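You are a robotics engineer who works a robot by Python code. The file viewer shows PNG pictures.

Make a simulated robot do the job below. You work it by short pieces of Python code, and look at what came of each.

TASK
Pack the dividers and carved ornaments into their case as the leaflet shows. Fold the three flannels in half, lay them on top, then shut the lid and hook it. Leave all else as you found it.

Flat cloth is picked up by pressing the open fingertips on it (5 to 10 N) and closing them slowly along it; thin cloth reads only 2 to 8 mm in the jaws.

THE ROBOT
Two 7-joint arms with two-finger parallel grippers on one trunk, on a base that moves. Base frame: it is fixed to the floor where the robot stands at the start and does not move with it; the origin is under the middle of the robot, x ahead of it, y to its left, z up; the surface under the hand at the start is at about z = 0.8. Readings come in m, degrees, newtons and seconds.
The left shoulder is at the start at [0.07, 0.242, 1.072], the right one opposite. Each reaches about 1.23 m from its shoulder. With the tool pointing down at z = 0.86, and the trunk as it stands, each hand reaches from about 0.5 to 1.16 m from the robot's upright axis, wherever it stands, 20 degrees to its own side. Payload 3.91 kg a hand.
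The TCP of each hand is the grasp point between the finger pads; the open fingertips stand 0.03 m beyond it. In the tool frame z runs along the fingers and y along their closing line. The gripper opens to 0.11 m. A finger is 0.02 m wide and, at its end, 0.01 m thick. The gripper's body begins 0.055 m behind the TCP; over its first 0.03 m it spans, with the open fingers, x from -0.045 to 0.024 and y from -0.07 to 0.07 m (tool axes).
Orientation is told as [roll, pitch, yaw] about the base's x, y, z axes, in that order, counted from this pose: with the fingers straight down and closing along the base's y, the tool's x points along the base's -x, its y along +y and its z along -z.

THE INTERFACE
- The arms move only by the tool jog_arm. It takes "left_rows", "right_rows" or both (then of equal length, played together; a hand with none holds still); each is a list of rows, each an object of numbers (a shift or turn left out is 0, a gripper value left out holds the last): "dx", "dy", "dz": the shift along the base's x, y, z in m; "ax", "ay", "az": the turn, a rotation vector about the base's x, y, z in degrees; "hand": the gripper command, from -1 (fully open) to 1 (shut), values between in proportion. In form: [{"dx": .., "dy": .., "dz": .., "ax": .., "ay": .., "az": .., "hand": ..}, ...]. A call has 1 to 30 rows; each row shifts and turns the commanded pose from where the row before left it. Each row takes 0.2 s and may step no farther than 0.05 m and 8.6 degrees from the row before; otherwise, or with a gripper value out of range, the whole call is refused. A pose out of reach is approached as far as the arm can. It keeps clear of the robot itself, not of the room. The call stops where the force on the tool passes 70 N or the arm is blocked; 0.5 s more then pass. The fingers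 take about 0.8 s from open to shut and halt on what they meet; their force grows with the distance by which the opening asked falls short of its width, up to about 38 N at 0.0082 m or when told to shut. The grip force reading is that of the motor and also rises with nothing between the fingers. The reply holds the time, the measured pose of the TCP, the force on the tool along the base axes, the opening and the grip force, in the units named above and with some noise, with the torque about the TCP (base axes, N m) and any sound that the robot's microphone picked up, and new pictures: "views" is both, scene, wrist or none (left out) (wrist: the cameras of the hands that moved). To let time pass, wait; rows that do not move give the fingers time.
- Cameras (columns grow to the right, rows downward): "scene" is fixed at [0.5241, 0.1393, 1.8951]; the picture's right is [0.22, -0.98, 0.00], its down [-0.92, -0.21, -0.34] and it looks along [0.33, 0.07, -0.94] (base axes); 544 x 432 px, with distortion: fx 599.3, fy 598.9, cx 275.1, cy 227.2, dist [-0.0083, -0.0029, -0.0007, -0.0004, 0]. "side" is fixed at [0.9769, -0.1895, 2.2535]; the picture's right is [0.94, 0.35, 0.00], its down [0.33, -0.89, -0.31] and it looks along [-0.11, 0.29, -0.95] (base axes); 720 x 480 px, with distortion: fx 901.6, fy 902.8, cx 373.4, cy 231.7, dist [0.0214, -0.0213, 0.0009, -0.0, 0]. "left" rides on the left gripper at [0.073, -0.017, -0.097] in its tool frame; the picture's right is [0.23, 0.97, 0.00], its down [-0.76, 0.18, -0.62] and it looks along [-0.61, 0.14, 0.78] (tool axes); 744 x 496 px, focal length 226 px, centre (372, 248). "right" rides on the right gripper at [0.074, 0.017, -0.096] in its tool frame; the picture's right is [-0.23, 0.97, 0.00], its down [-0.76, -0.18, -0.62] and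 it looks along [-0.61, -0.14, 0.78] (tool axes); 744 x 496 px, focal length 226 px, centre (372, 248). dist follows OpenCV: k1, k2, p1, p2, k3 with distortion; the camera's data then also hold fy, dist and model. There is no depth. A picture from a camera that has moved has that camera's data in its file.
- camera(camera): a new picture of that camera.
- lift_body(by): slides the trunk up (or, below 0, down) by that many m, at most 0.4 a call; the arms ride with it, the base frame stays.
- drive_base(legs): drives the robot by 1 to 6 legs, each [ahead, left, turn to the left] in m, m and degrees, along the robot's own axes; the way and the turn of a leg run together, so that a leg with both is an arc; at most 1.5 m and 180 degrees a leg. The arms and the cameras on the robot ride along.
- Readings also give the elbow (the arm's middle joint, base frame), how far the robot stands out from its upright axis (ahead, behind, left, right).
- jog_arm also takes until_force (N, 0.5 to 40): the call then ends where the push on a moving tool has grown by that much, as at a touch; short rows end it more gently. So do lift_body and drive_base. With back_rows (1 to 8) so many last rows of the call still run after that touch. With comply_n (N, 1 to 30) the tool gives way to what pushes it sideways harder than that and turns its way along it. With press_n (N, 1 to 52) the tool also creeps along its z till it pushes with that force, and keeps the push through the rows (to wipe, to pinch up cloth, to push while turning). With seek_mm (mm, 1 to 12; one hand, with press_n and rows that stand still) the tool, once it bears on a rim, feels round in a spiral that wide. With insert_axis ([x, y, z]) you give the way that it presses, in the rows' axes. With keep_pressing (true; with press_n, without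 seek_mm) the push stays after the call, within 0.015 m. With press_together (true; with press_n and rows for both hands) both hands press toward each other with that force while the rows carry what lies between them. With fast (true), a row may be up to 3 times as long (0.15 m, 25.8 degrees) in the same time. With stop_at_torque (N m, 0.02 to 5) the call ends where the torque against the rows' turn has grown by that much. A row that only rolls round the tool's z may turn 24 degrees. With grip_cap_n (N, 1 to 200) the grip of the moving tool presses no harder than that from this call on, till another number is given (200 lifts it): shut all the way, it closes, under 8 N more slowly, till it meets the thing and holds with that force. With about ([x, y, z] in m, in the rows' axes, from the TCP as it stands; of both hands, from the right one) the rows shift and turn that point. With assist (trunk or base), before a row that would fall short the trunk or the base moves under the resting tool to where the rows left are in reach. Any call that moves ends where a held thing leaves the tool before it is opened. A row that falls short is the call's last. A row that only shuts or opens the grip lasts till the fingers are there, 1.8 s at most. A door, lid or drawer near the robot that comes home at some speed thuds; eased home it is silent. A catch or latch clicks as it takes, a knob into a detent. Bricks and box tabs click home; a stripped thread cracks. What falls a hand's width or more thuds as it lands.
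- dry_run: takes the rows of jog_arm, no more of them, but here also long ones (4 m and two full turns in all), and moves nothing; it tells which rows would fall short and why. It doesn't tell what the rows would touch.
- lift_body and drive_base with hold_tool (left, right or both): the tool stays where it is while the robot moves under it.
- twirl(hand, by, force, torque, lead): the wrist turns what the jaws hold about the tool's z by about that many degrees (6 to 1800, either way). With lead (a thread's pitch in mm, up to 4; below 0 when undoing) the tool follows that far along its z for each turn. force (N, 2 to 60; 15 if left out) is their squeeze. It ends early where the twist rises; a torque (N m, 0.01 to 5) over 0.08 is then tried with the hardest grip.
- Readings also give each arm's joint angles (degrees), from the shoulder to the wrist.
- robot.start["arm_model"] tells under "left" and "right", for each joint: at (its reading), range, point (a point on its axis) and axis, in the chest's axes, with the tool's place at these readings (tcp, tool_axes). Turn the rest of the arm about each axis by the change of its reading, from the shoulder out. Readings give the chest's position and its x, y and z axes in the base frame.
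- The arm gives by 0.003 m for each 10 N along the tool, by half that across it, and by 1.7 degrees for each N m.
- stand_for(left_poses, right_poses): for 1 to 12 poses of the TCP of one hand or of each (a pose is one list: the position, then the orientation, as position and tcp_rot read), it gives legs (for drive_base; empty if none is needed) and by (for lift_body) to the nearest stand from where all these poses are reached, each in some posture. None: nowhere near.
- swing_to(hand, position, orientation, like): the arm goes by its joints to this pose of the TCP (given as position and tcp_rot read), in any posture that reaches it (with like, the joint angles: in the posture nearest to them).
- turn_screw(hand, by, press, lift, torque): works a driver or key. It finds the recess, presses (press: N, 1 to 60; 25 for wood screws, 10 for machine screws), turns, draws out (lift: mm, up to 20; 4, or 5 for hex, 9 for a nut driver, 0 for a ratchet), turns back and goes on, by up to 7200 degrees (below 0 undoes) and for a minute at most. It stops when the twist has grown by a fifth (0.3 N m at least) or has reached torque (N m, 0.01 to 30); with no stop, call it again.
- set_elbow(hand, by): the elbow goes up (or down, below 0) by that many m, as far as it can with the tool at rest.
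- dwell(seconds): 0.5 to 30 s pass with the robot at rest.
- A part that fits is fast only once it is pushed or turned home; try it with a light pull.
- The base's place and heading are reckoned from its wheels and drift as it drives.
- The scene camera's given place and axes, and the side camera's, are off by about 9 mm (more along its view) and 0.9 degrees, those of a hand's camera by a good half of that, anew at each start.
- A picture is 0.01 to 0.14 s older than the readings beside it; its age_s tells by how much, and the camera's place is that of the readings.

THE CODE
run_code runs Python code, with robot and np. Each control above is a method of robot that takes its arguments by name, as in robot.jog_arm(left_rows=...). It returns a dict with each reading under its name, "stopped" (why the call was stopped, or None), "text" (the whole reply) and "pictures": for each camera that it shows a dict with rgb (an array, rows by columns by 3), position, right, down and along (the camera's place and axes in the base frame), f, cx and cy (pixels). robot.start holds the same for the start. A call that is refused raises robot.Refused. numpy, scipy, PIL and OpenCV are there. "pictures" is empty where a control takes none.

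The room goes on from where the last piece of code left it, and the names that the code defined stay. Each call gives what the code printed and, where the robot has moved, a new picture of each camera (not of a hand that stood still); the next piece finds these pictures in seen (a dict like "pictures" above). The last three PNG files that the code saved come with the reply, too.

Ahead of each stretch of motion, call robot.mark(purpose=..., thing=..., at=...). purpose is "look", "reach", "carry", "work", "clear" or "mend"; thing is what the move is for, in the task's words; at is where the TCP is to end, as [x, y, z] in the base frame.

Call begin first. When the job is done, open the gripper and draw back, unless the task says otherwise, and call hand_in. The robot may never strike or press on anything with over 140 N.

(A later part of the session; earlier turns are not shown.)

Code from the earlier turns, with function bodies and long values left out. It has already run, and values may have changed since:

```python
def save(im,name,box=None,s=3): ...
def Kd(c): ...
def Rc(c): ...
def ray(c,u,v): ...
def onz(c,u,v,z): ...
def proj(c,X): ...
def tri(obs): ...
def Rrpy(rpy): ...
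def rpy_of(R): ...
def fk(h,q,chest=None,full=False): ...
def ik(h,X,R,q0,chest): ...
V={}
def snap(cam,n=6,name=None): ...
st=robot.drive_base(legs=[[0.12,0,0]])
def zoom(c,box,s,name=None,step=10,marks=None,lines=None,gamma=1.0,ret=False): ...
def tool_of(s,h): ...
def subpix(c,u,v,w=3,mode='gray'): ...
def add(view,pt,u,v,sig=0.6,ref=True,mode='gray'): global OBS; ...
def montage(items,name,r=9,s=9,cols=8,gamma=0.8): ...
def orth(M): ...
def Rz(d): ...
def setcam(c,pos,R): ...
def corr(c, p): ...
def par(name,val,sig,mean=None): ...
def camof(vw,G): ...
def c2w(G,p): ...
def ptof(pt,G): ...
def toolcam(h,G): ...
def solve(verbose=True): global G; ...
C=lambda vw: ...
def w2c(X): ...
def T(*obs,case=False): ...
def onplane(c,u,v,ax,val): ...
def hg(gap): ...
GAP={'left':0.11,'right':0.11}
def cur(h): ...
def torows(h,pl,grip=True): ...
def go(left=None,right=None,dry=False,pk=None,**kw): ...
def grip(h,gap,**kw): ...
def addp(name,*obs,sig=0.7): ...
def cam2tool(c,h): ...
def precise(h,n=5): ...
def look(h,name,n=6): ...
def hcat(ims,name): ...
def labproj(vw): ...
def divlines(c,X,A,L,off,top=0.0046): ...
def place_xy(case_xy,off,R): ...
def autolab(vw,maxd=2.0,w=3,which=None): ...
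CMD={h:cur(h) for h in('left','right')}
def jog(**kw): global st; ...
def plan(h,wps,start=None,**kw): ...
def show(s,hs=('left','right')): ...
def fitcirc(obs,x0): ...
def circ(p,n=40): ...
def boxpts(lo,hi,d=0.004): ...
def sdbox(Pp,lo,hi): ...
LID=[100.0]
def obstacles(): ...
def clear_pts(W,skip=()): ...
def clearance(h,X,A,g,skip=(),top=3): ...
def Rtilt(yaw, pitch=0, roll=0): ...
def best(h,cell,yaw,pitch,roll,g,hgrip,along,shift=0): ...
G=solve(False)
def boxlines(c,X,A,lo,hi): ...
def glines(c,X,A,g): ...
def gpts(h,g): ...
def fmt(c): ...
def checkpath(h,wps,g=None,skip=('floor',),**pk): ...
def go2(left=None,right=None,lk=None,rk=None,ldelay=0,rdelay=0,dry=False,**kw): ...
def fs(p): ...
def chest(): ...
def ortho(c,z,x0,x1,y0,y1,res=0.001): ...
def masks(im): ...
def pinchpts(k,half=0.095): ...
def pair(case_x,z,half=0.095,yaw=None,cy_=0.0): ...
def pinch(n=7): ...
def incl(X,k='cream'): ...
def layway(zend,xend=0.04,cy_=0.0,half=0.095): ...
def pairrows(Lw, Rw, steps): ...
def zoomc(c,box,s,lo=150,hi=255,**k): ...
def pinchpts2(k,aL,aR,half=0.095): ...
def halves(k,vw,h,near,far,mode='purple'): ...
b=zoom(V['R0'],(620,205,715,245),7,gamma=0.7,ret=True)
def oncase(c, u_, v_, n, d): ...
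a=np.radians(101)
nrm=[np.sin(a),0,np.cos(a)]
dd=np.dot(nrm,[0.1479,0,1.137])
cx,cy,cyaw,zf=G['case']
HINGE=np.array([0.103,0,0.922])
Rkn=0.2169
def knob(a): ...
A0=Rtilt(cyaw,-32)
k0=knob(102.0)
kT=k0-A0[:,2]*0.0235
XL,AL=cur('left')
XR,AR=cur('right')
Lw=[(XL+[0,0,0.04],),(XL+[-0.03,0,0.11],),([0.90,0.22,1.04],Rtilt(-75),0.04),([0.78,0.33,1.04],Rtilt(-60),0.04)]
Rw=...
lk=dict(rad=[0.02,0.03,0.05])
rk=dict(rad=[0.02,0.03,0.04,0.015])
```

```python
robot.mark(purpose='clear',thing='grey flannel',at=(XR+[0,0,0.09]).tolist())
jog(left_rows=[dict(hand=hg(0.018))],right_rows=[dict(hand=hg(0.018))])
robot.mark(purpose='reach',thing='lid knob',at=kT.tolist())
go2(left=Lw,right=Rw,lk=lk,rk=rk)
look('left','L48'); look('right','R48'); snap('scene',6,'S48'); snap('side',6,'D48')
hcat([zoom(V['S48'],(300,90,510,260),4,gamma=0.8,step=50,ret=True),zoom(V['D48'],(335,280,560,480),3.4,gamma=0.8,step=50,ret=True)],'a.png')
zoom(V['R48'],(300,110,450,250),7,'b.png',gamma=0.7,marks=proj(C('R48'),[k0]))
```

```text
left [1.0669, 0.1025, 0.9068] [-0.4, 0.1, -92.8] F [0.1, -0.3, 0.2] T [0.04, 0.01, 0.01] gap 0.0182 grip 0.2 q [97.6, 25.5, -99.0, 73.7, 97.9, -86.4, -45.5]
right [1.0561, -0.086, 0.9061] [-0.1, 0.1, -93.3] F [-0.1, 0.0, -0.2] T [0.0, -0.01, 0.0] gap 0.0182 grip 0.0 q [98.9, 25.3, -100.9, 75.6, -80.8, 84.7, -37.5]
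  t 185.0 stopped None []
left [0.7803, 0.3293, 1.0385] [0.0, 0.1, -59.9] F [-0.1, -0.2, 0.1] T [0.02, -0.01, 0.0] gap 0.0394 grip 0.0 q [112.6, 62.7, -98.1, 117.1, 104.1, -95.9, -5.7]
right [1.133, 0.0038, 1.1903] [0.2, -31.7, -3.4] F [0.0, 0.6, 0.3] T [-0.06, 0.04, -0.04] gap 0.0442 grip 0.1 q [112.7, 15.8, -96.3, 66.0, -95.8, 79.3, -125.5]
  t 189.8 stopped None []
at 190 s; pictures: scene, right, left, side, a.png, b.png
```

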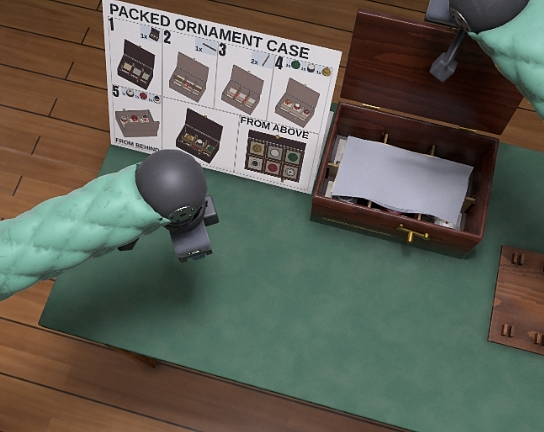

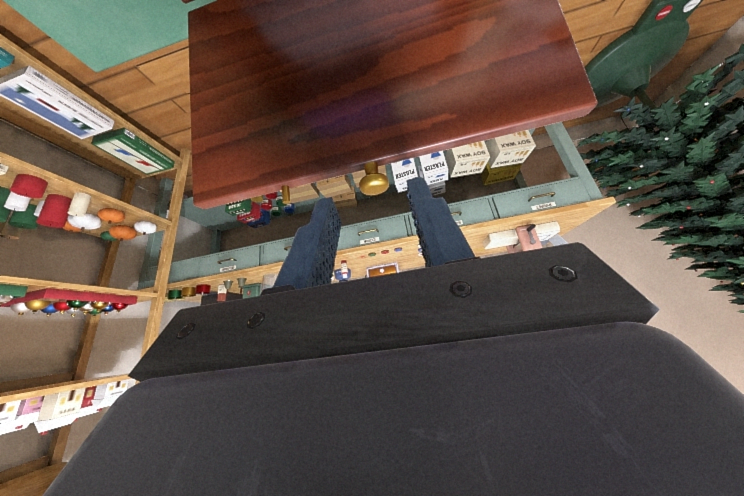

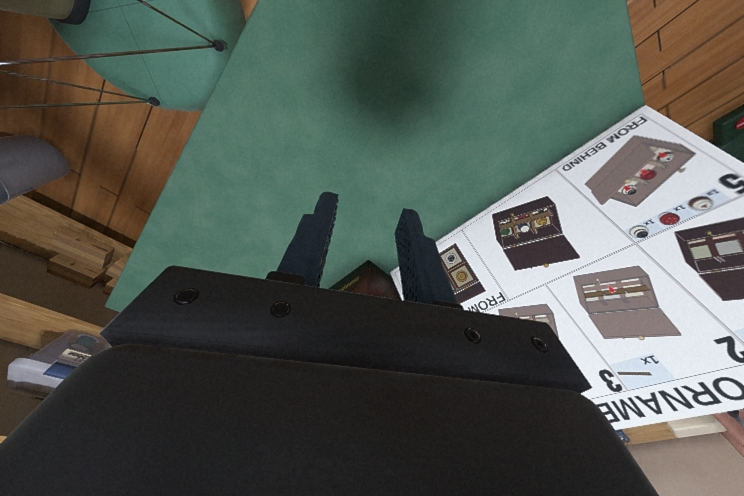

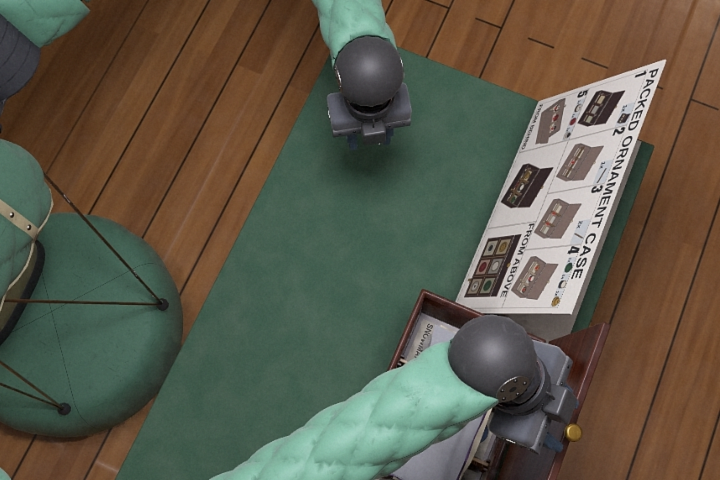

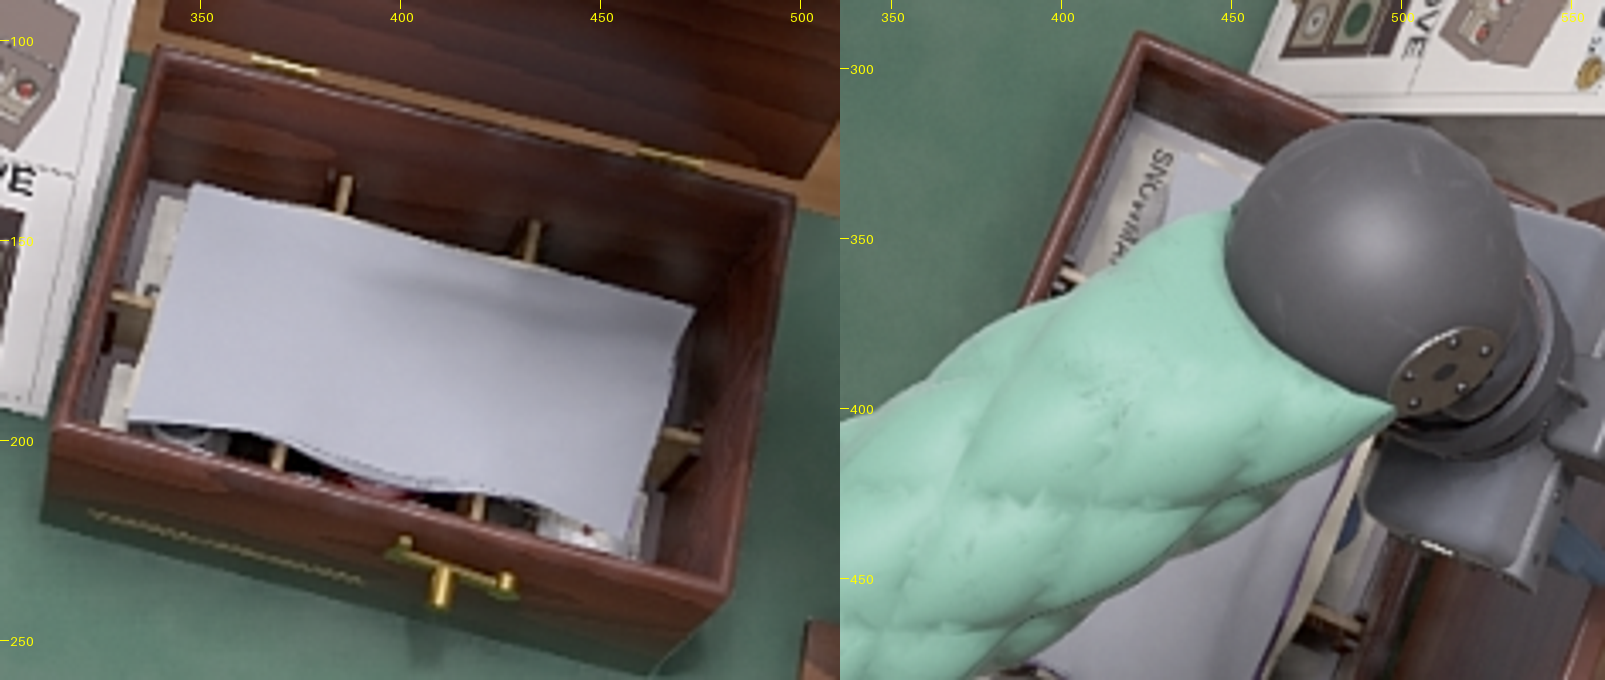

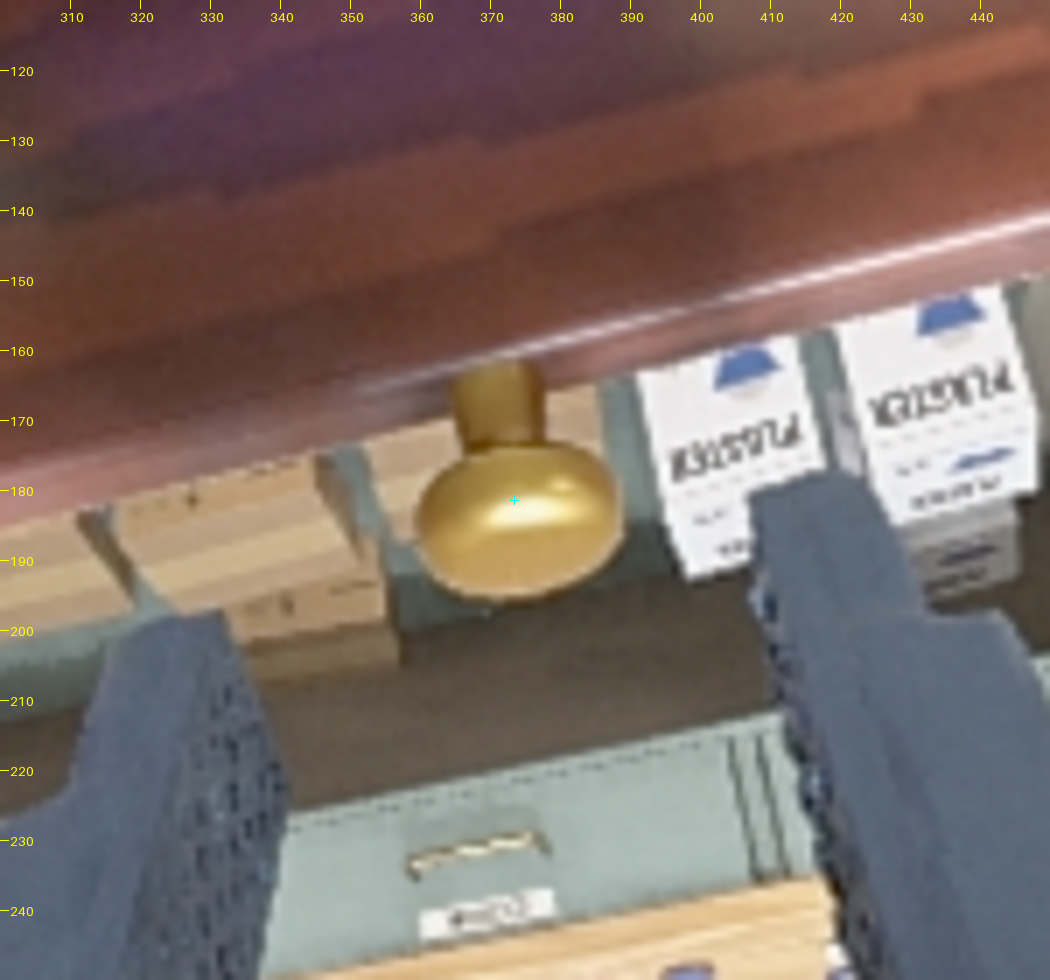

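```python
k1,e=T(('R48',374.2,184.2),('S45',455.3,22.7),('D45',573.5,432.5)); print(k1,e,w2c(k1))
kc=w2c(k1); Rkn=np.hypot(kc[0]-HINGE[0],kc[2]-HINGE[2]); a0=np.degrees(np.arctan2(kc[2]-HINGE[2],-(kc[0]-HINGE[0]))); print(Rkn,a0)
kT=k1-A0[:,2]*0.0228
go(right=[(kT,A0,0.036)],pk=dict(step=0.018))
grip('right',0,grip_cap_n=12)
look('right','R49')
X,A=cur('right'); ko=A.T@(k1-X); print(ko)
zoom(V['R49'],(300,130,450,270),6,'a.png',gamma=0.7,marks=proj(C('R49'),[k1]))
```

```text
[1.1693 0.003  1.1362] [[-0.4, -1.0], [0.3, -0.5], [-0.1, -0.3]] [0.1475 0.0006 1.1362]
0.21872491912872974 101.73606236435005
right [1.1567, 0.003, 1.1549] [0.3, -32.1, -3.4] F [0.7, -0.6, 2.2] T [-0.09, 0.0, -0.01] gap 0.0374 grip 0.5 q [110.3, 14.8, -97.1, 63.7, -97.4, 76.7, -126.3]
  t 191.1 stopped None []
right [1.1567, 0.0037, 1.1549] [0.1, -32.1, -3.3] F [0.6, 0.9, 2.7] T [-0.1, -0.06, -0.04] gap 0.0218 grip 11.1 q [110.3, 14.7, -97.1, 63.6, -97.3, 76.8, -126.4]
  t 192.7 stopped None []
[-0.0008 -0.0001  0.0223]
at 193 s; pictures: scene, right, side, a.png
```

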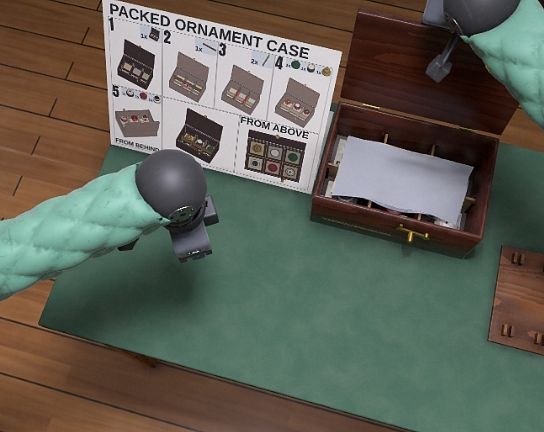

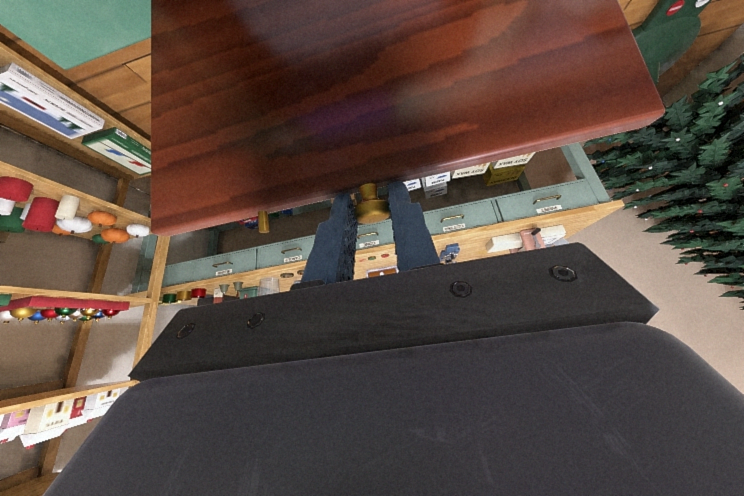

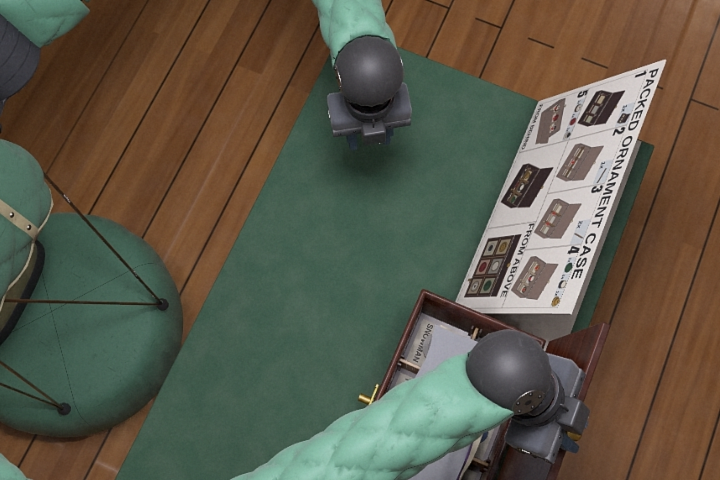

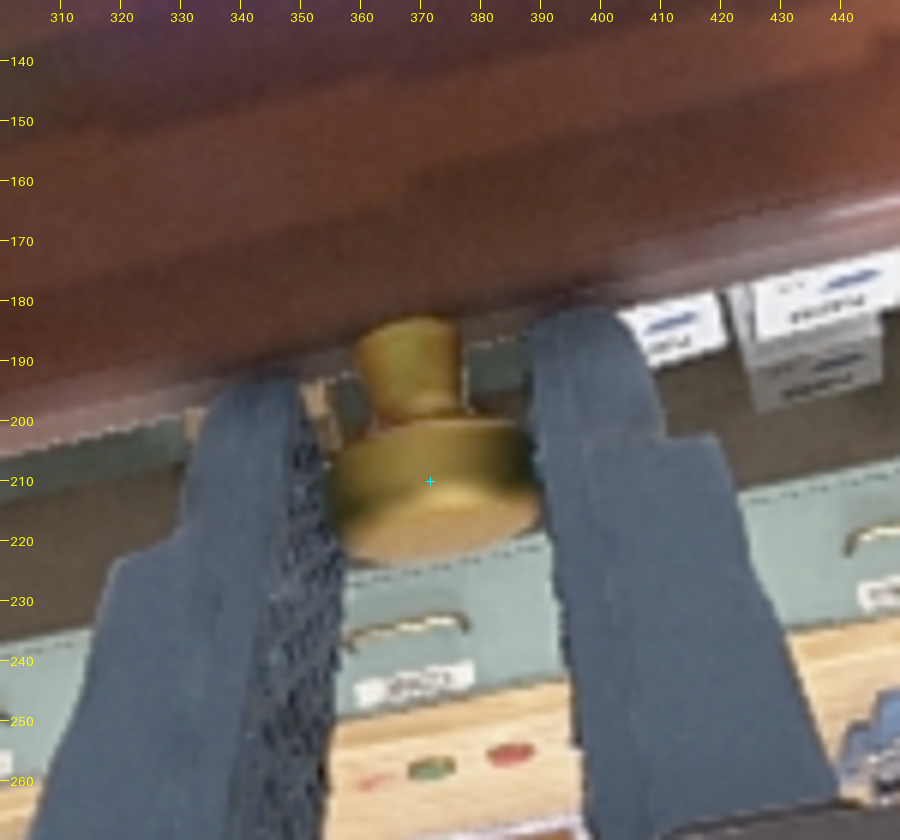

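```python
def th_of(a): return 32+(a0-a)/a0*26
def lidpose(a,dr=0.0):
    A=Rtilt(cyaw,-th_of(a)); k=c2w(G,HINGE+[-(Rkn+dr)*np.cos(np.radians(a)),0.0007,(Rkn+dr)*np.sin(np.radians(a))])
    return k-A@np.array([-0.0008,0,0.0223]),A
def lidarc(angles,dr=0.0,**kw):
    out=[(*lidpose(a,dr),GAP['right']) for a in angles]
    return jog(right_rows=torows('right',(CMD['right'],out)),**kw)
print(CMD['right'][0],lidpose(a0)[0])
robot.mark(purpose='work',thing='lid',at=lidpose(0)[0].tolist())
lidarc([99.5,96,91,85,79,73,67,61,56,53])
look('right','R50',3)
zoom(V['R50'],(300,130,450,270),6,'a.png',gamma=0.7)
```

```text
[1.157  0.0035 1.1553] [1.1568 0.0038 1.1546]
right [0.9773, 0.0132, 1.1113] [0.3, -44.5, -3.4] F [0.0, 0.2, -1.0] T [0.03, 0.04, -0.03] gap 0.0218 grip 11.2 q [114.6, 26.3, -101.0, 101.5, -113.0, 76.8, -97.3]
  t 195.5 stopped None []
at 196 s; pictures: scene, right, side, a.png
```

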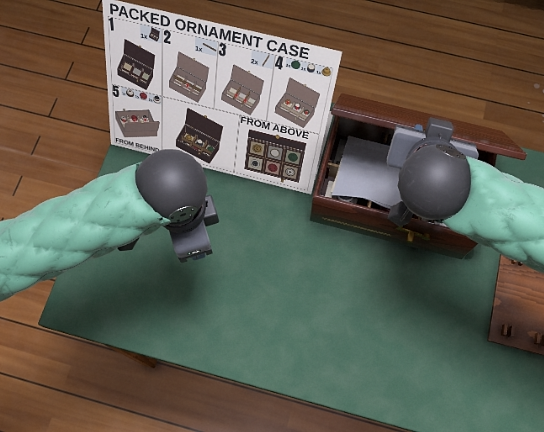

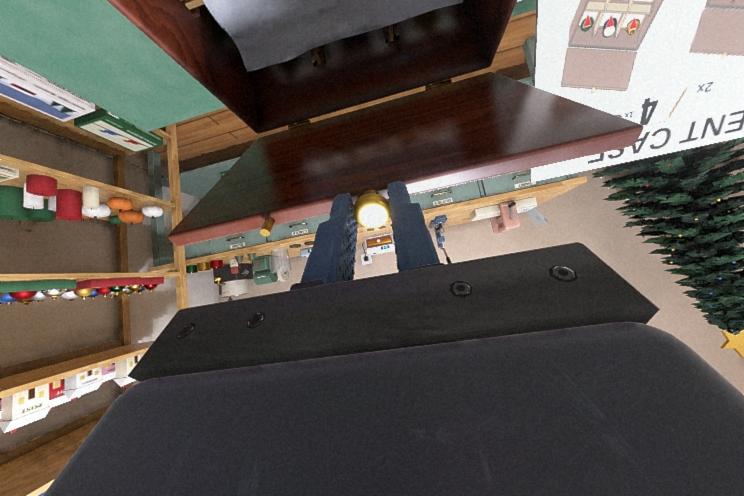

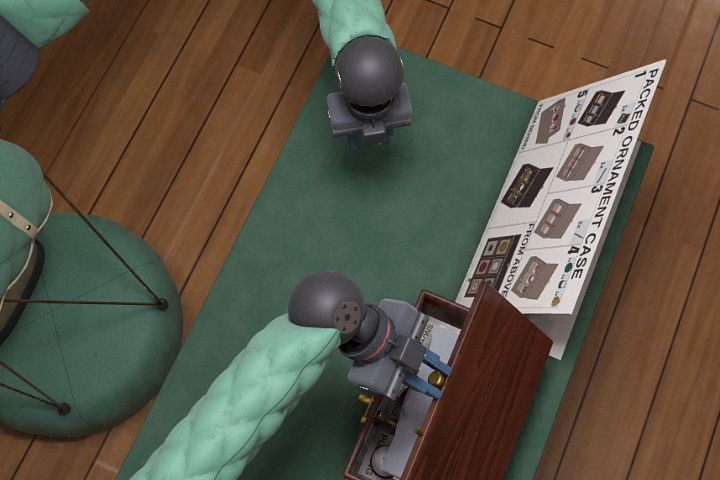

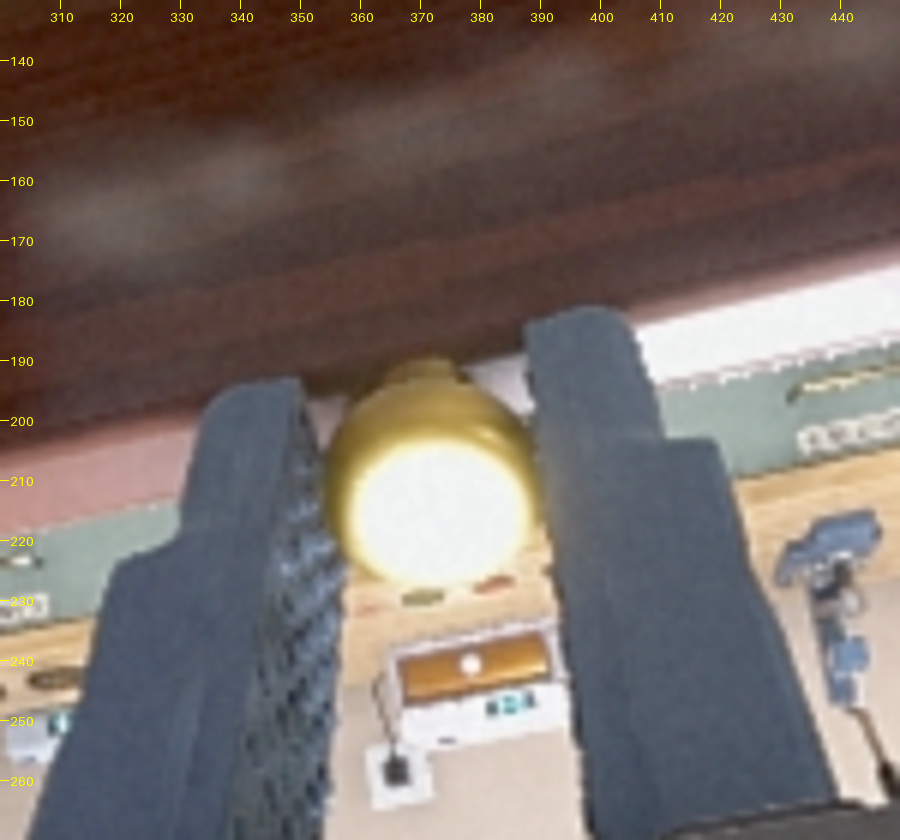

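```python
r=lidarc([50,45,39,33,27,21,15.5,11,7.5,5],dr=0.0003)
if not r['stopped']: lidarc([3.5,2,0.5,-1.0],dr=0.0005,until_force=4)
look('right','R51'); snap('scene',6,'S51'); snap('side',6,'D51')
X,A=cur('right'); print(w2c(X+A@np.array([-0.0008,0,0.0223])))
zoom(V['R51'],(180,60,520,290),4,'a.png',gamma=0.7)
```

```text
right [0.8891, 0.018, 0.9523] [0.1, -56.6, -3.3] F [5.8, 0.2, -0.8] T [-0.04, 0.02, -0.05] gap 0.0218 grip 10.7 q [107.4, 26.5, -109.9, 118.9, -139.8, 81.8, -73.9]
  t 198.0 stopped None []
right [0.8882, 0.018, 0.9461] [0.0, -57.6, -3.0] F [3.7, -0.5, -0.2] T [-0.04, 0.02, -0.11] gap 0.0218 grip 11.0 q [106.9, 26.4, -110.4, 119.2, -141.6, 82.0, -73.3]
  t 199.1 stopped stopped in row 3 (right hand): the force on the tool changed by as much as was asked; the commanded pose now lies on the row's line, as far along as the tool got ['heard: thud']
[-0.1145  0.0006  0.934 ]
at 199 s; pictures: scene, right, side, a.png
```

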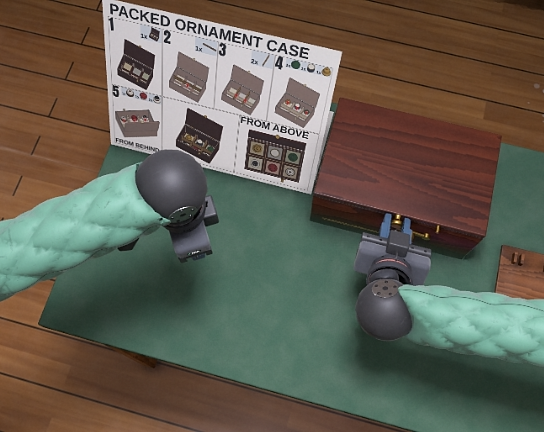

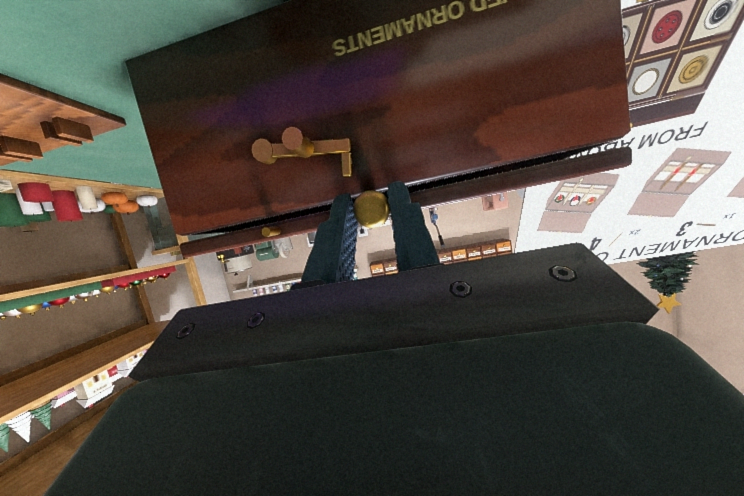

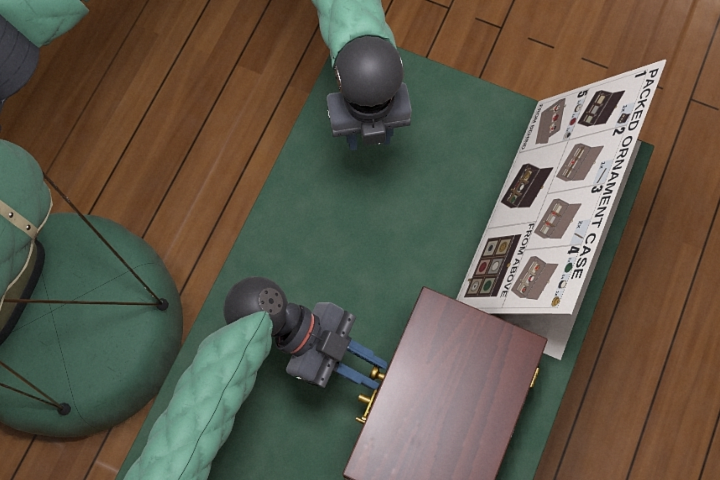

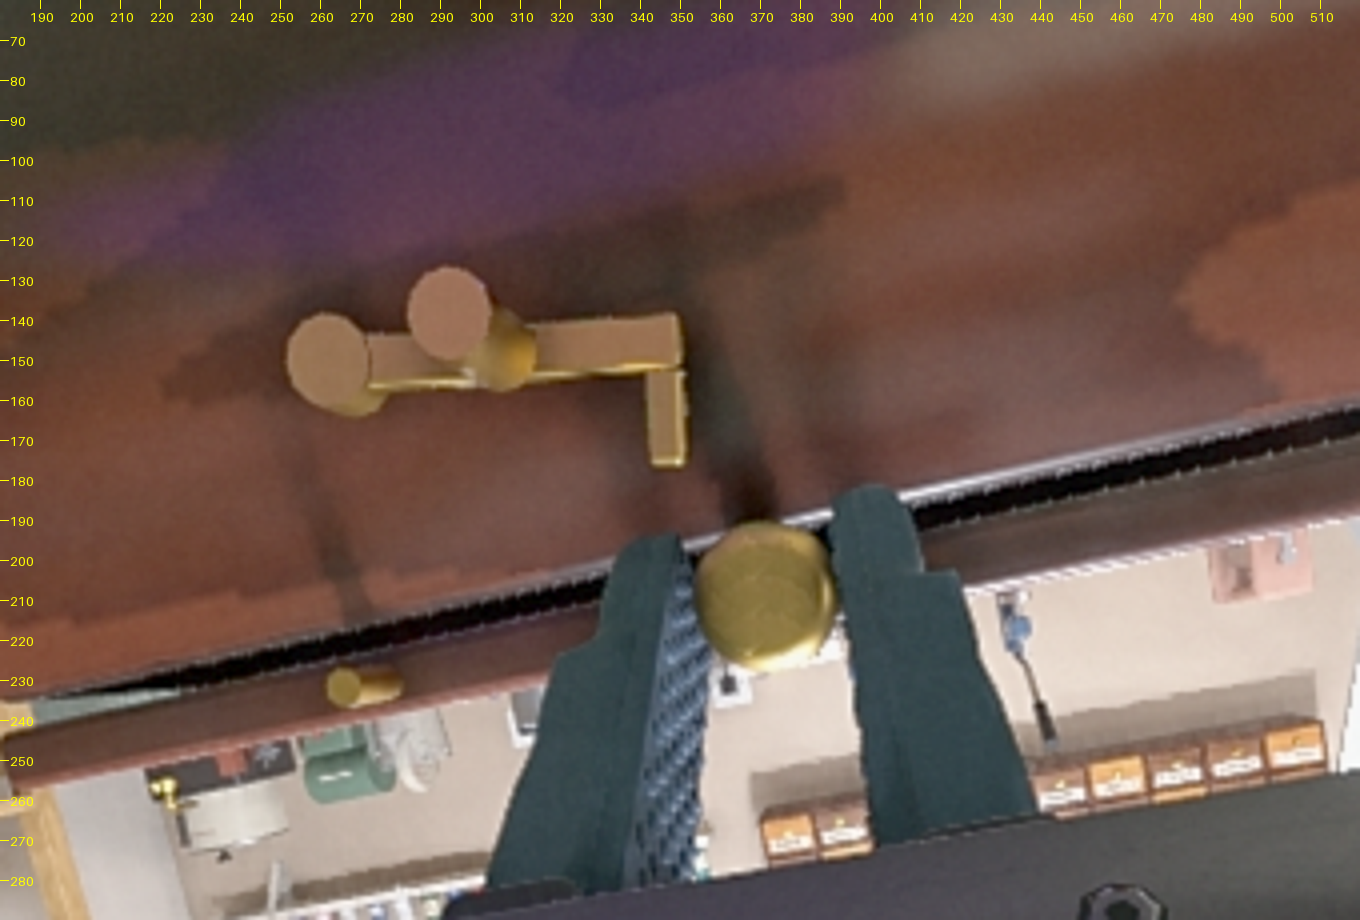

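```python
c=C('R51')
zoom(V['R51'],(420,150,480,220),12,'a.png',gamma=0.6,step=5)
col=V['R51']['rgb'][165:205,450].astype(int); print([(165+i,int(x.mean())) for i,x in enumerate(col)])
for v_ in(173.5,176.5,178,186,187,199.5): print(v_,oncase(c,450.5,v_,[1,0,0],-0.100))
print('pivot',oncase(c,262,150,[1,0,0],-0.109),'handle',oncase(c,292.3,138.2,[1,0,0],-0.1257),'pin',oncase(c,265.7,231.7,[1,0,0],-0.112),oncase(c,276,230.7,[1,0,0],-0.100))
print('bill',oncase(c,342.5,176.5,[1,0,0],-0.108),oncase(c,350.5,176,[1,0,0],-0.108),oncase(c,349.5,138.3,[1,0,0],-0.108))
```

```text
[(165, 72), (166, 71), (167, 70), (168, 72), (169, 74), (170, 73), (171, 70), (172, 79), (173, 122), (174, 146), (175, 104), (176, 100), (177, 35), (178, 0), (179, 1), (180, 2), (181, 1), (182, 0), (183, 12), (184, 53), (185, 40), (186, 37), (187, 41), (188, 50), (189, 47), (190, 44), (191, 42), (192, 42), (193, 40), (194, 42), (195, 45), (196, 48), (197, 51), (198, 53), (199, 54), (200, 93), (201, 152), (202, 177), (203, 217), (204, 193)]
173.5 [-0.1     0.051   0.9214]
176.5 [-0.1     0.0507  0.9232]
178 [-0.1     0.0505  0.924 ]
186 [-0.1     0.0498  0.9288]
187 [-0.1     0.0497  0.9294]
199.5 [-0.1     0.0485  0.9369]
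pivot [-0.109  -0.0605  0.8831] handle [-0.1257 -0.0329  0.8883] pin [-0.112  -0.0697  0.9332] [-0.1    -0.0695  0.9332]
bill [-0.108  -0.0139  0.9099] [-0.108  -0.009   0.9108] [-0.108  -0.0049  0.8892]
at 199 s; pictures: a.png
```

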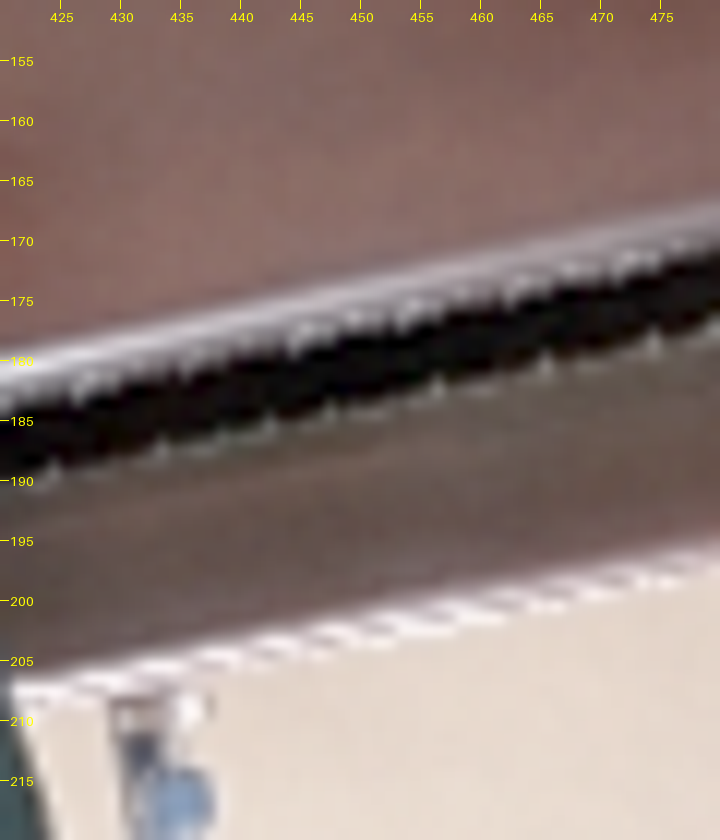

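```python
print(cur('right'), CMD['right'], GAP)
print(st['text'] if 'text' in st else st.keys())
```

```text
(array([0.8884, 0.0182, 0.9453]), array([[-0.5347,  0.0512,  0.8435],
       [ 0.0276,  0.9987, -0.0431],
       [-0.8446,  0.0003, -0.5354]])) (array([0.8882, 0.018 , 0.9461]), array([[-0.5351,  0.0523,  0.8432],
       [ 0.028 ,  0.9986, -0.0442],
       [-0.8443,  0.    , -0.5358]])) {'left': 0.04, 'right': 0.0}
t: 199.1
left_position: [0.7803, 0.3295, 1.0384]
left_tcp_rot: [0.0, 0.1, -59.9]
left_wrist_force: [-0.2, -0.1, 0.1]
left_wrist_torque: [0.01, -0.03, -0.01]
left_finger_gap: 0.0394
left_grasp_force: 0.1
left_joint angles: [112.5, 62.8, -98.2, 117.0, 104.0, -95.8, -5.8]
left_elbow: [0.45, 0.707, 1.175]
right_position: [0.8882, 0.018, 0.9461]
right_tcp_rot: [0.0, -57.6, -3.0]
right_wrist_force: [3.7, -0.5, -0.2]
right_wrist_torque: [-0.04, 0.02, -0.11]
right_finger_gap: 0.0218
right_grasp_force: 11.0
right_joint angles: [106.9, 26.4, -110.4, 119.2, -141.6, 82.0, -73.3]
right_elbow: [0.672, -0.451, 1.206]
right joints allow a turn about the tool's z of: [280.0, -130.0]
trunk travel left (down, up): [-0.518, 0.422]
robot x, y, heading: [0.1189, -0.0028, 0.1]
stands out: [0.8, 0.27, 0.8, 0.54]
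chest position: [0.1301, 0.0026, 1.0723]
chest axes: [[1.0, 0.0013, -0.0096], [-0.0013, 1.0, -0.0023], [0.0096, 0.0024, 1.0]]
heard: thud
stopped in row 3 (right hand): the force on the tool changed by as much as was asked; the commanded pose now lies on the row's line, as far along as the tool got
at 199 s; pictures: none, as the robot has not moved
```

```python
look('right','R52'); snap('scene',6,'S52'); snap('side',6,'D52')
zoom(V['R52'],(200,100,560,400),3,'a.png',step=20,gamma=0.7)
zoom(V['S52'],(0,0,544,432),2,'b.png',step=50,gamma=0.8)
print(w2c(cur('right')[0]))
```

```text
[-0.1338  0.0005  0.9453]
at 199 s; pictures: a.png, b.png
```

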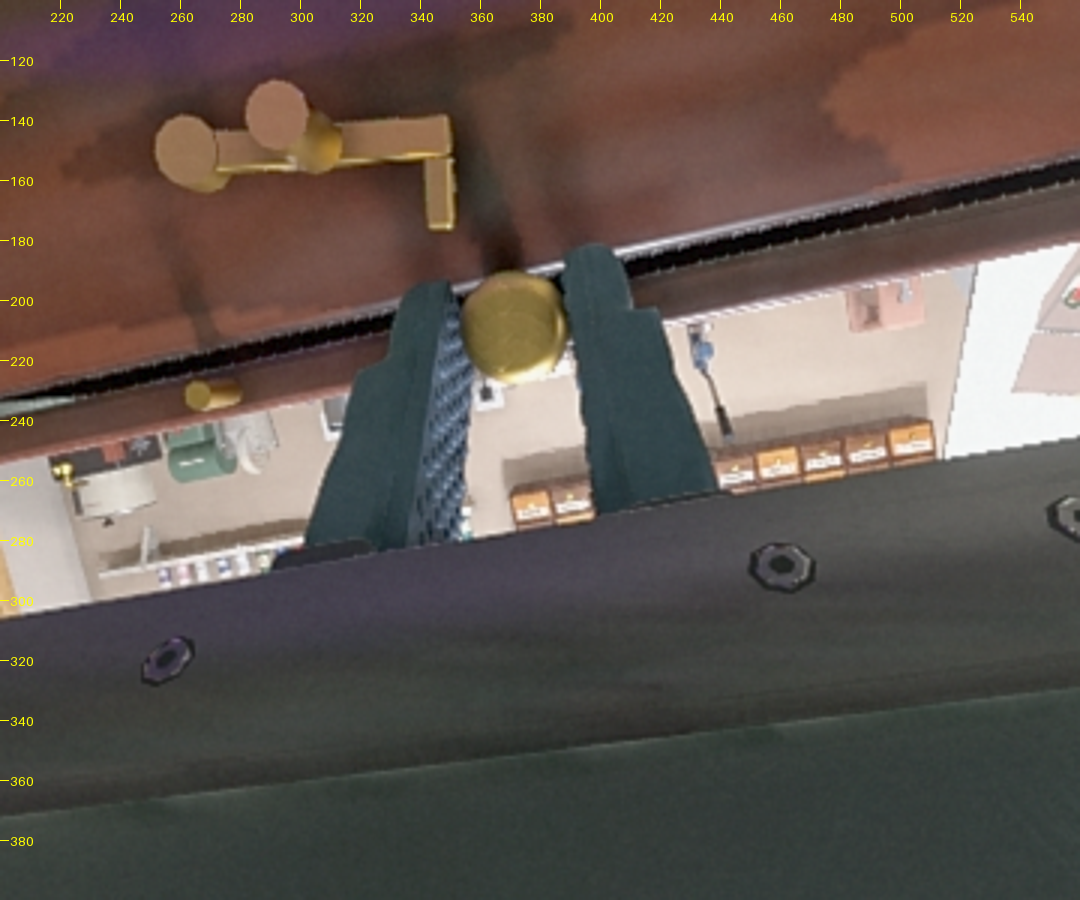

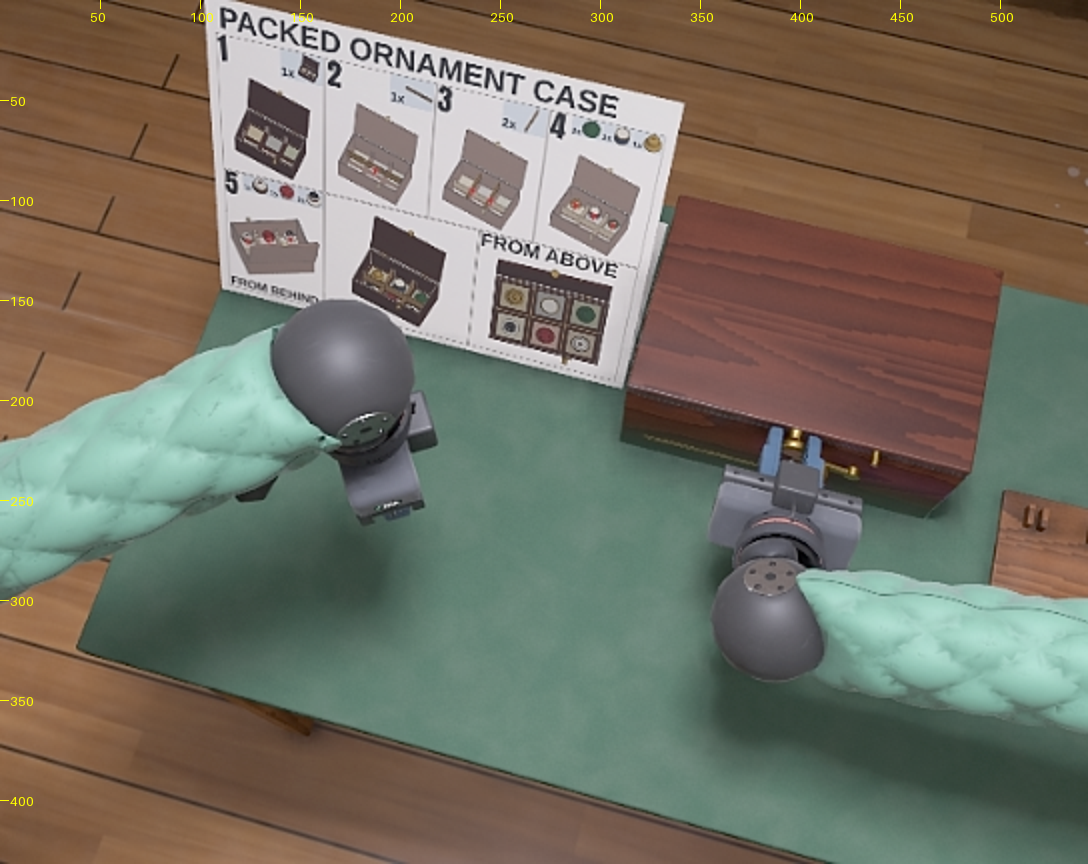

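```python
c=C('R52')
for nm,(u,v) in dict(rimedge=(500,166),lidlow=(500,175),lidtop=(500,190),rimedge2=(240,226.5),lidlow2=(240,234),lidtop2=(240,245)).items():
    print(nm,oncase(c,u,v,[1,0,0],-0.100).round(4))
p=CMD['right'][0]
robot.mark(purpose='work',thing='lid',at=[float(p[0]+0.0008),float(p[1]),float(p[2]-0.0055)])
r=jog(right_rows=[dict(dx=0.0004,dz=-0.002),dict(dx=0.0003,dz=-0.002),dict(dx=0.0001,dz=-0.001),dict(dz=-0.0005),{},{}])
print(r['text'])
look('right','R53')
zoom(V['R53'],(200,100,560,300),3,'a.png',step=20,gamma=0.7)
```

```text
rimedge [-0.1     0.0796  0.9235]
lidlow [-0.1     0.0789  0.9287]
lidtop [-0.1     0.0777  0.9374]
rimedge2 [-0.1    -0.0952  0.9251]
lidlow2 [-0.1    -0.0967  0.9302]
lidtop2 [-0.1    -0.0989  0.9378]
right [0.888, 0.018, 0.9416] [0.0, -57.7, -3.0] F [2.9, -1.1, 1.1] T [-0.07, 0.03, -0.1] gap 0.0218 grip 10.9 q [106.6, 26.3, -110.6, 119.2, -142.1, 82.0, -73.0]
  t 200.4 stopped None []
t: 200.4
left_position: [0.7804, 0.3296, 1.0383]
left_tcp_rot: [0.0, 0.1, -59.9]
left_wrist_force: [-0.1, -0.1, 0.2]
left_mean force: [-0.15, -0.11, 0.12]
left_wrist_torque: [0.01, -0.02, 0.0]
left_finger_gap: 0.0394
left_grasp_force: 0.0
left_joint angles: [112.5, 62.8, -98.2, 117.0, 104.0, -95.8, -5.8]
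left_elbow: [0.45, 0.707, 1.175]
right_position: [0.888, 0.018, 0.9416]
right_tcp_rot: [0.0, -57.7, -3.0]
right_wrist_force: [2.9, -1.1, 1.1]
right_mean force: [2.9, -1.15, 1.18]
right_wrist_torque: [-0.07, 0.03, -0.1]
right_finger_gap: 0.0218
right_grasp_force: 10.9
right_joint angles: [106.6, 26.3, -110.6, 119.2, -142.1, 82.0, -73.0]
right_elbow: [0.673, -0.45, 1.203]
right joints allow a turn about the tool's z of: [280.0, -130.0]
trunk travel left (down, up): [-0.518, 0.422]
robot x, y, heading: [0.1189, -0.0028, 0.1]
stands out: [0.8, 0.27, 0.8, 0.54]
chest position: [0.13, 0.0026, 1.0723]
chest axes: [[1.0, 0.0012, -0.0095], [-0.0013, 1.0, -0.0023], [0.0095, 0.0023, 1.0]]
at 200 s; pictures: scene, right, side, a.png
```

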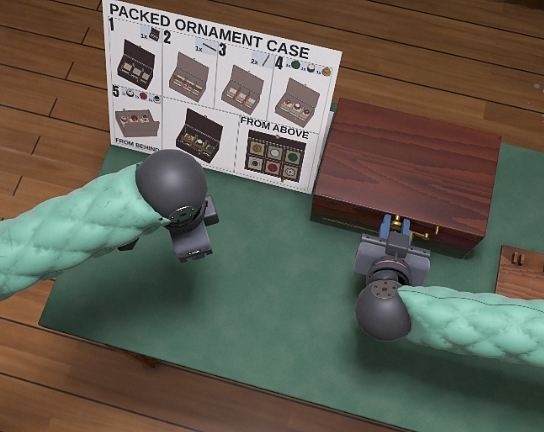

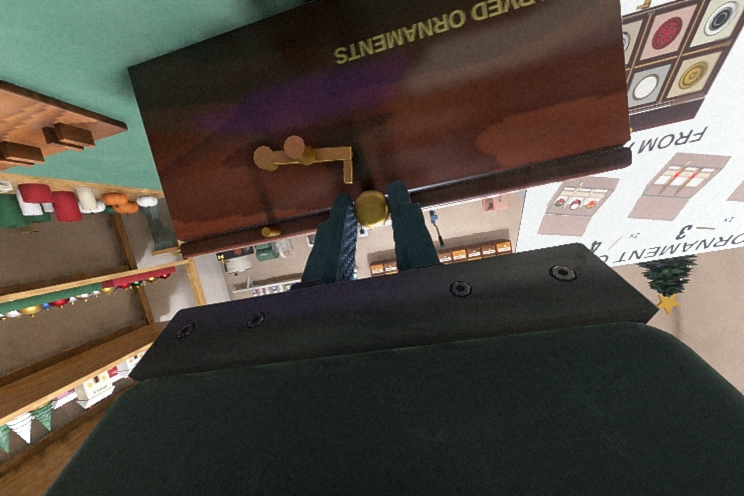

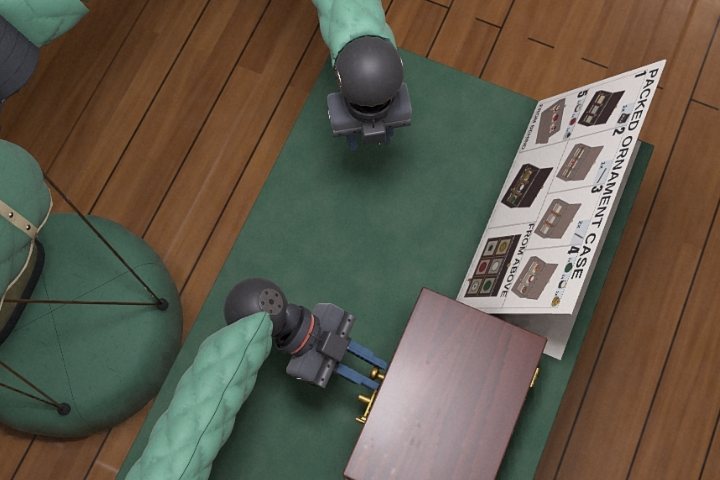

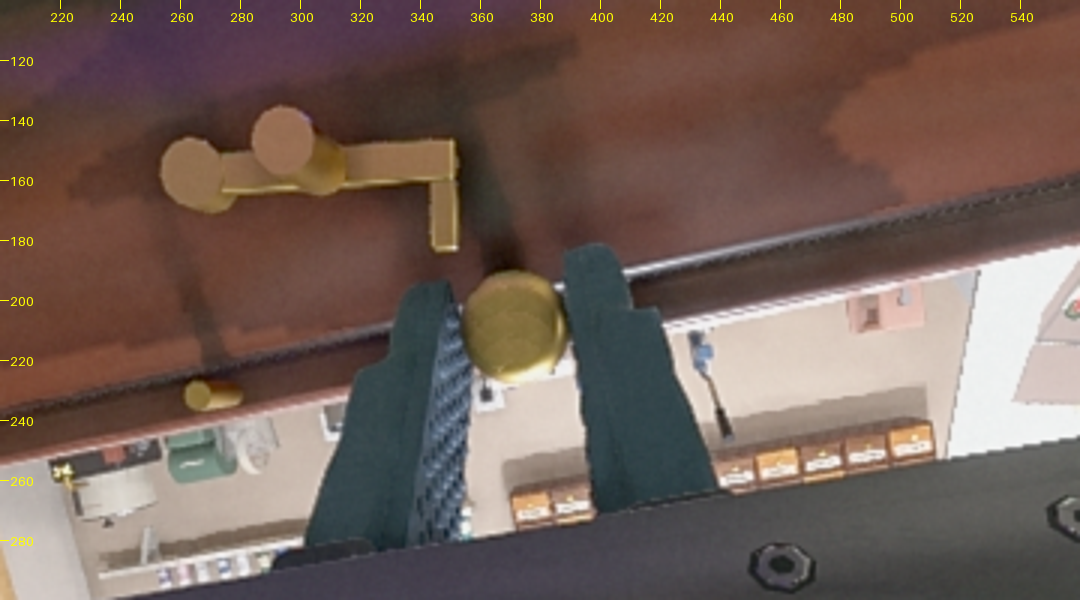

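```python
c=C('R53')
zoom(V['R53'],(245,125,365,250),8,'a.png',step=10,gamma=0.7)
zoom(V['D52'],(345,355,405,435),12,'b.png',step=10,gamma=0.8)
print([k for k in V if k.startswith('R')][-14:])
for k in [k for k in V if k.startswith('R')][-10:]:
    print(k, w2c(C(k)['position']).round(3))
print([ (j['range']) for j in robot.start['arm_model']['right']['joints']] if 'joints' in robot.start['arm_model']['right'] else robot.start['arm_model']['right'])
```

```text
['R40', 'R41', 'R42', 'R43', 'R44', 'R45', 'R46', 'R47', 'R48', 'R49', 'R50', 'R51', 'R52', 'R53']
R44 [ 0.057 -0.029  0.995]
R45 [-0.272  0.417  0.928]
R46 [-0.272  0.418  0.926]
R47 [ 0.057 -0.03   1.002]
R48 [0.007 0.014 1.237]
R49 [0.03  0.016 1.201]
R50 [-0.157  0.015  1.134]
R51 [-0.249  0.015  0.942]
R52 [-0.249  0.015  0.942]
R53 [-0.249  0.015  0.937]
{'at': [110.33, 63.24, -96.44, 107.83, -78.02, 98.15, -135.13], 'range': [[-66.0, 170.0], [-23.0, 147.0], [-147.0, 147.0], [2.0, 144.0], [-164.0, 164.0], [-115.0, 115.0], [-172.0, 172.0]], 'point': [[0.0612, -0.1556, 0.0013], [0.0612, -0.2422, 0.0013], [0.1295, -0.3871, 0.0273], [0.3211, -0.7084, 0.0957], [0.4575, -0.6232, 0.1279], [0.6946, -0.3858, 0.1791], [0.6955, -0.3859, 0.1241]], 'axis': [[0.0, -1.0, 0.0003], [0.3551, -0.0003, -0.9348], [0.421, -0.8928, 0.1601], [-0.2593, 0.0508, 0.9645], [0.6986, 0.6994, 0.151], [-0.7062, 0.708, -0.0118], [0.015, -0.0017, -0.9999]], 'slides': [False, False, False, False, False, False, False], 'tcp': [0.6975, -0.3861, -0.0108], 'tool_axes': [[-0.9999, -0.001, -0.015], [-0.001, 1.0, -0.0017], [0.015, -0.0017, -0.9999]]}
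at 200 s; pictures: a.png, b.png
```

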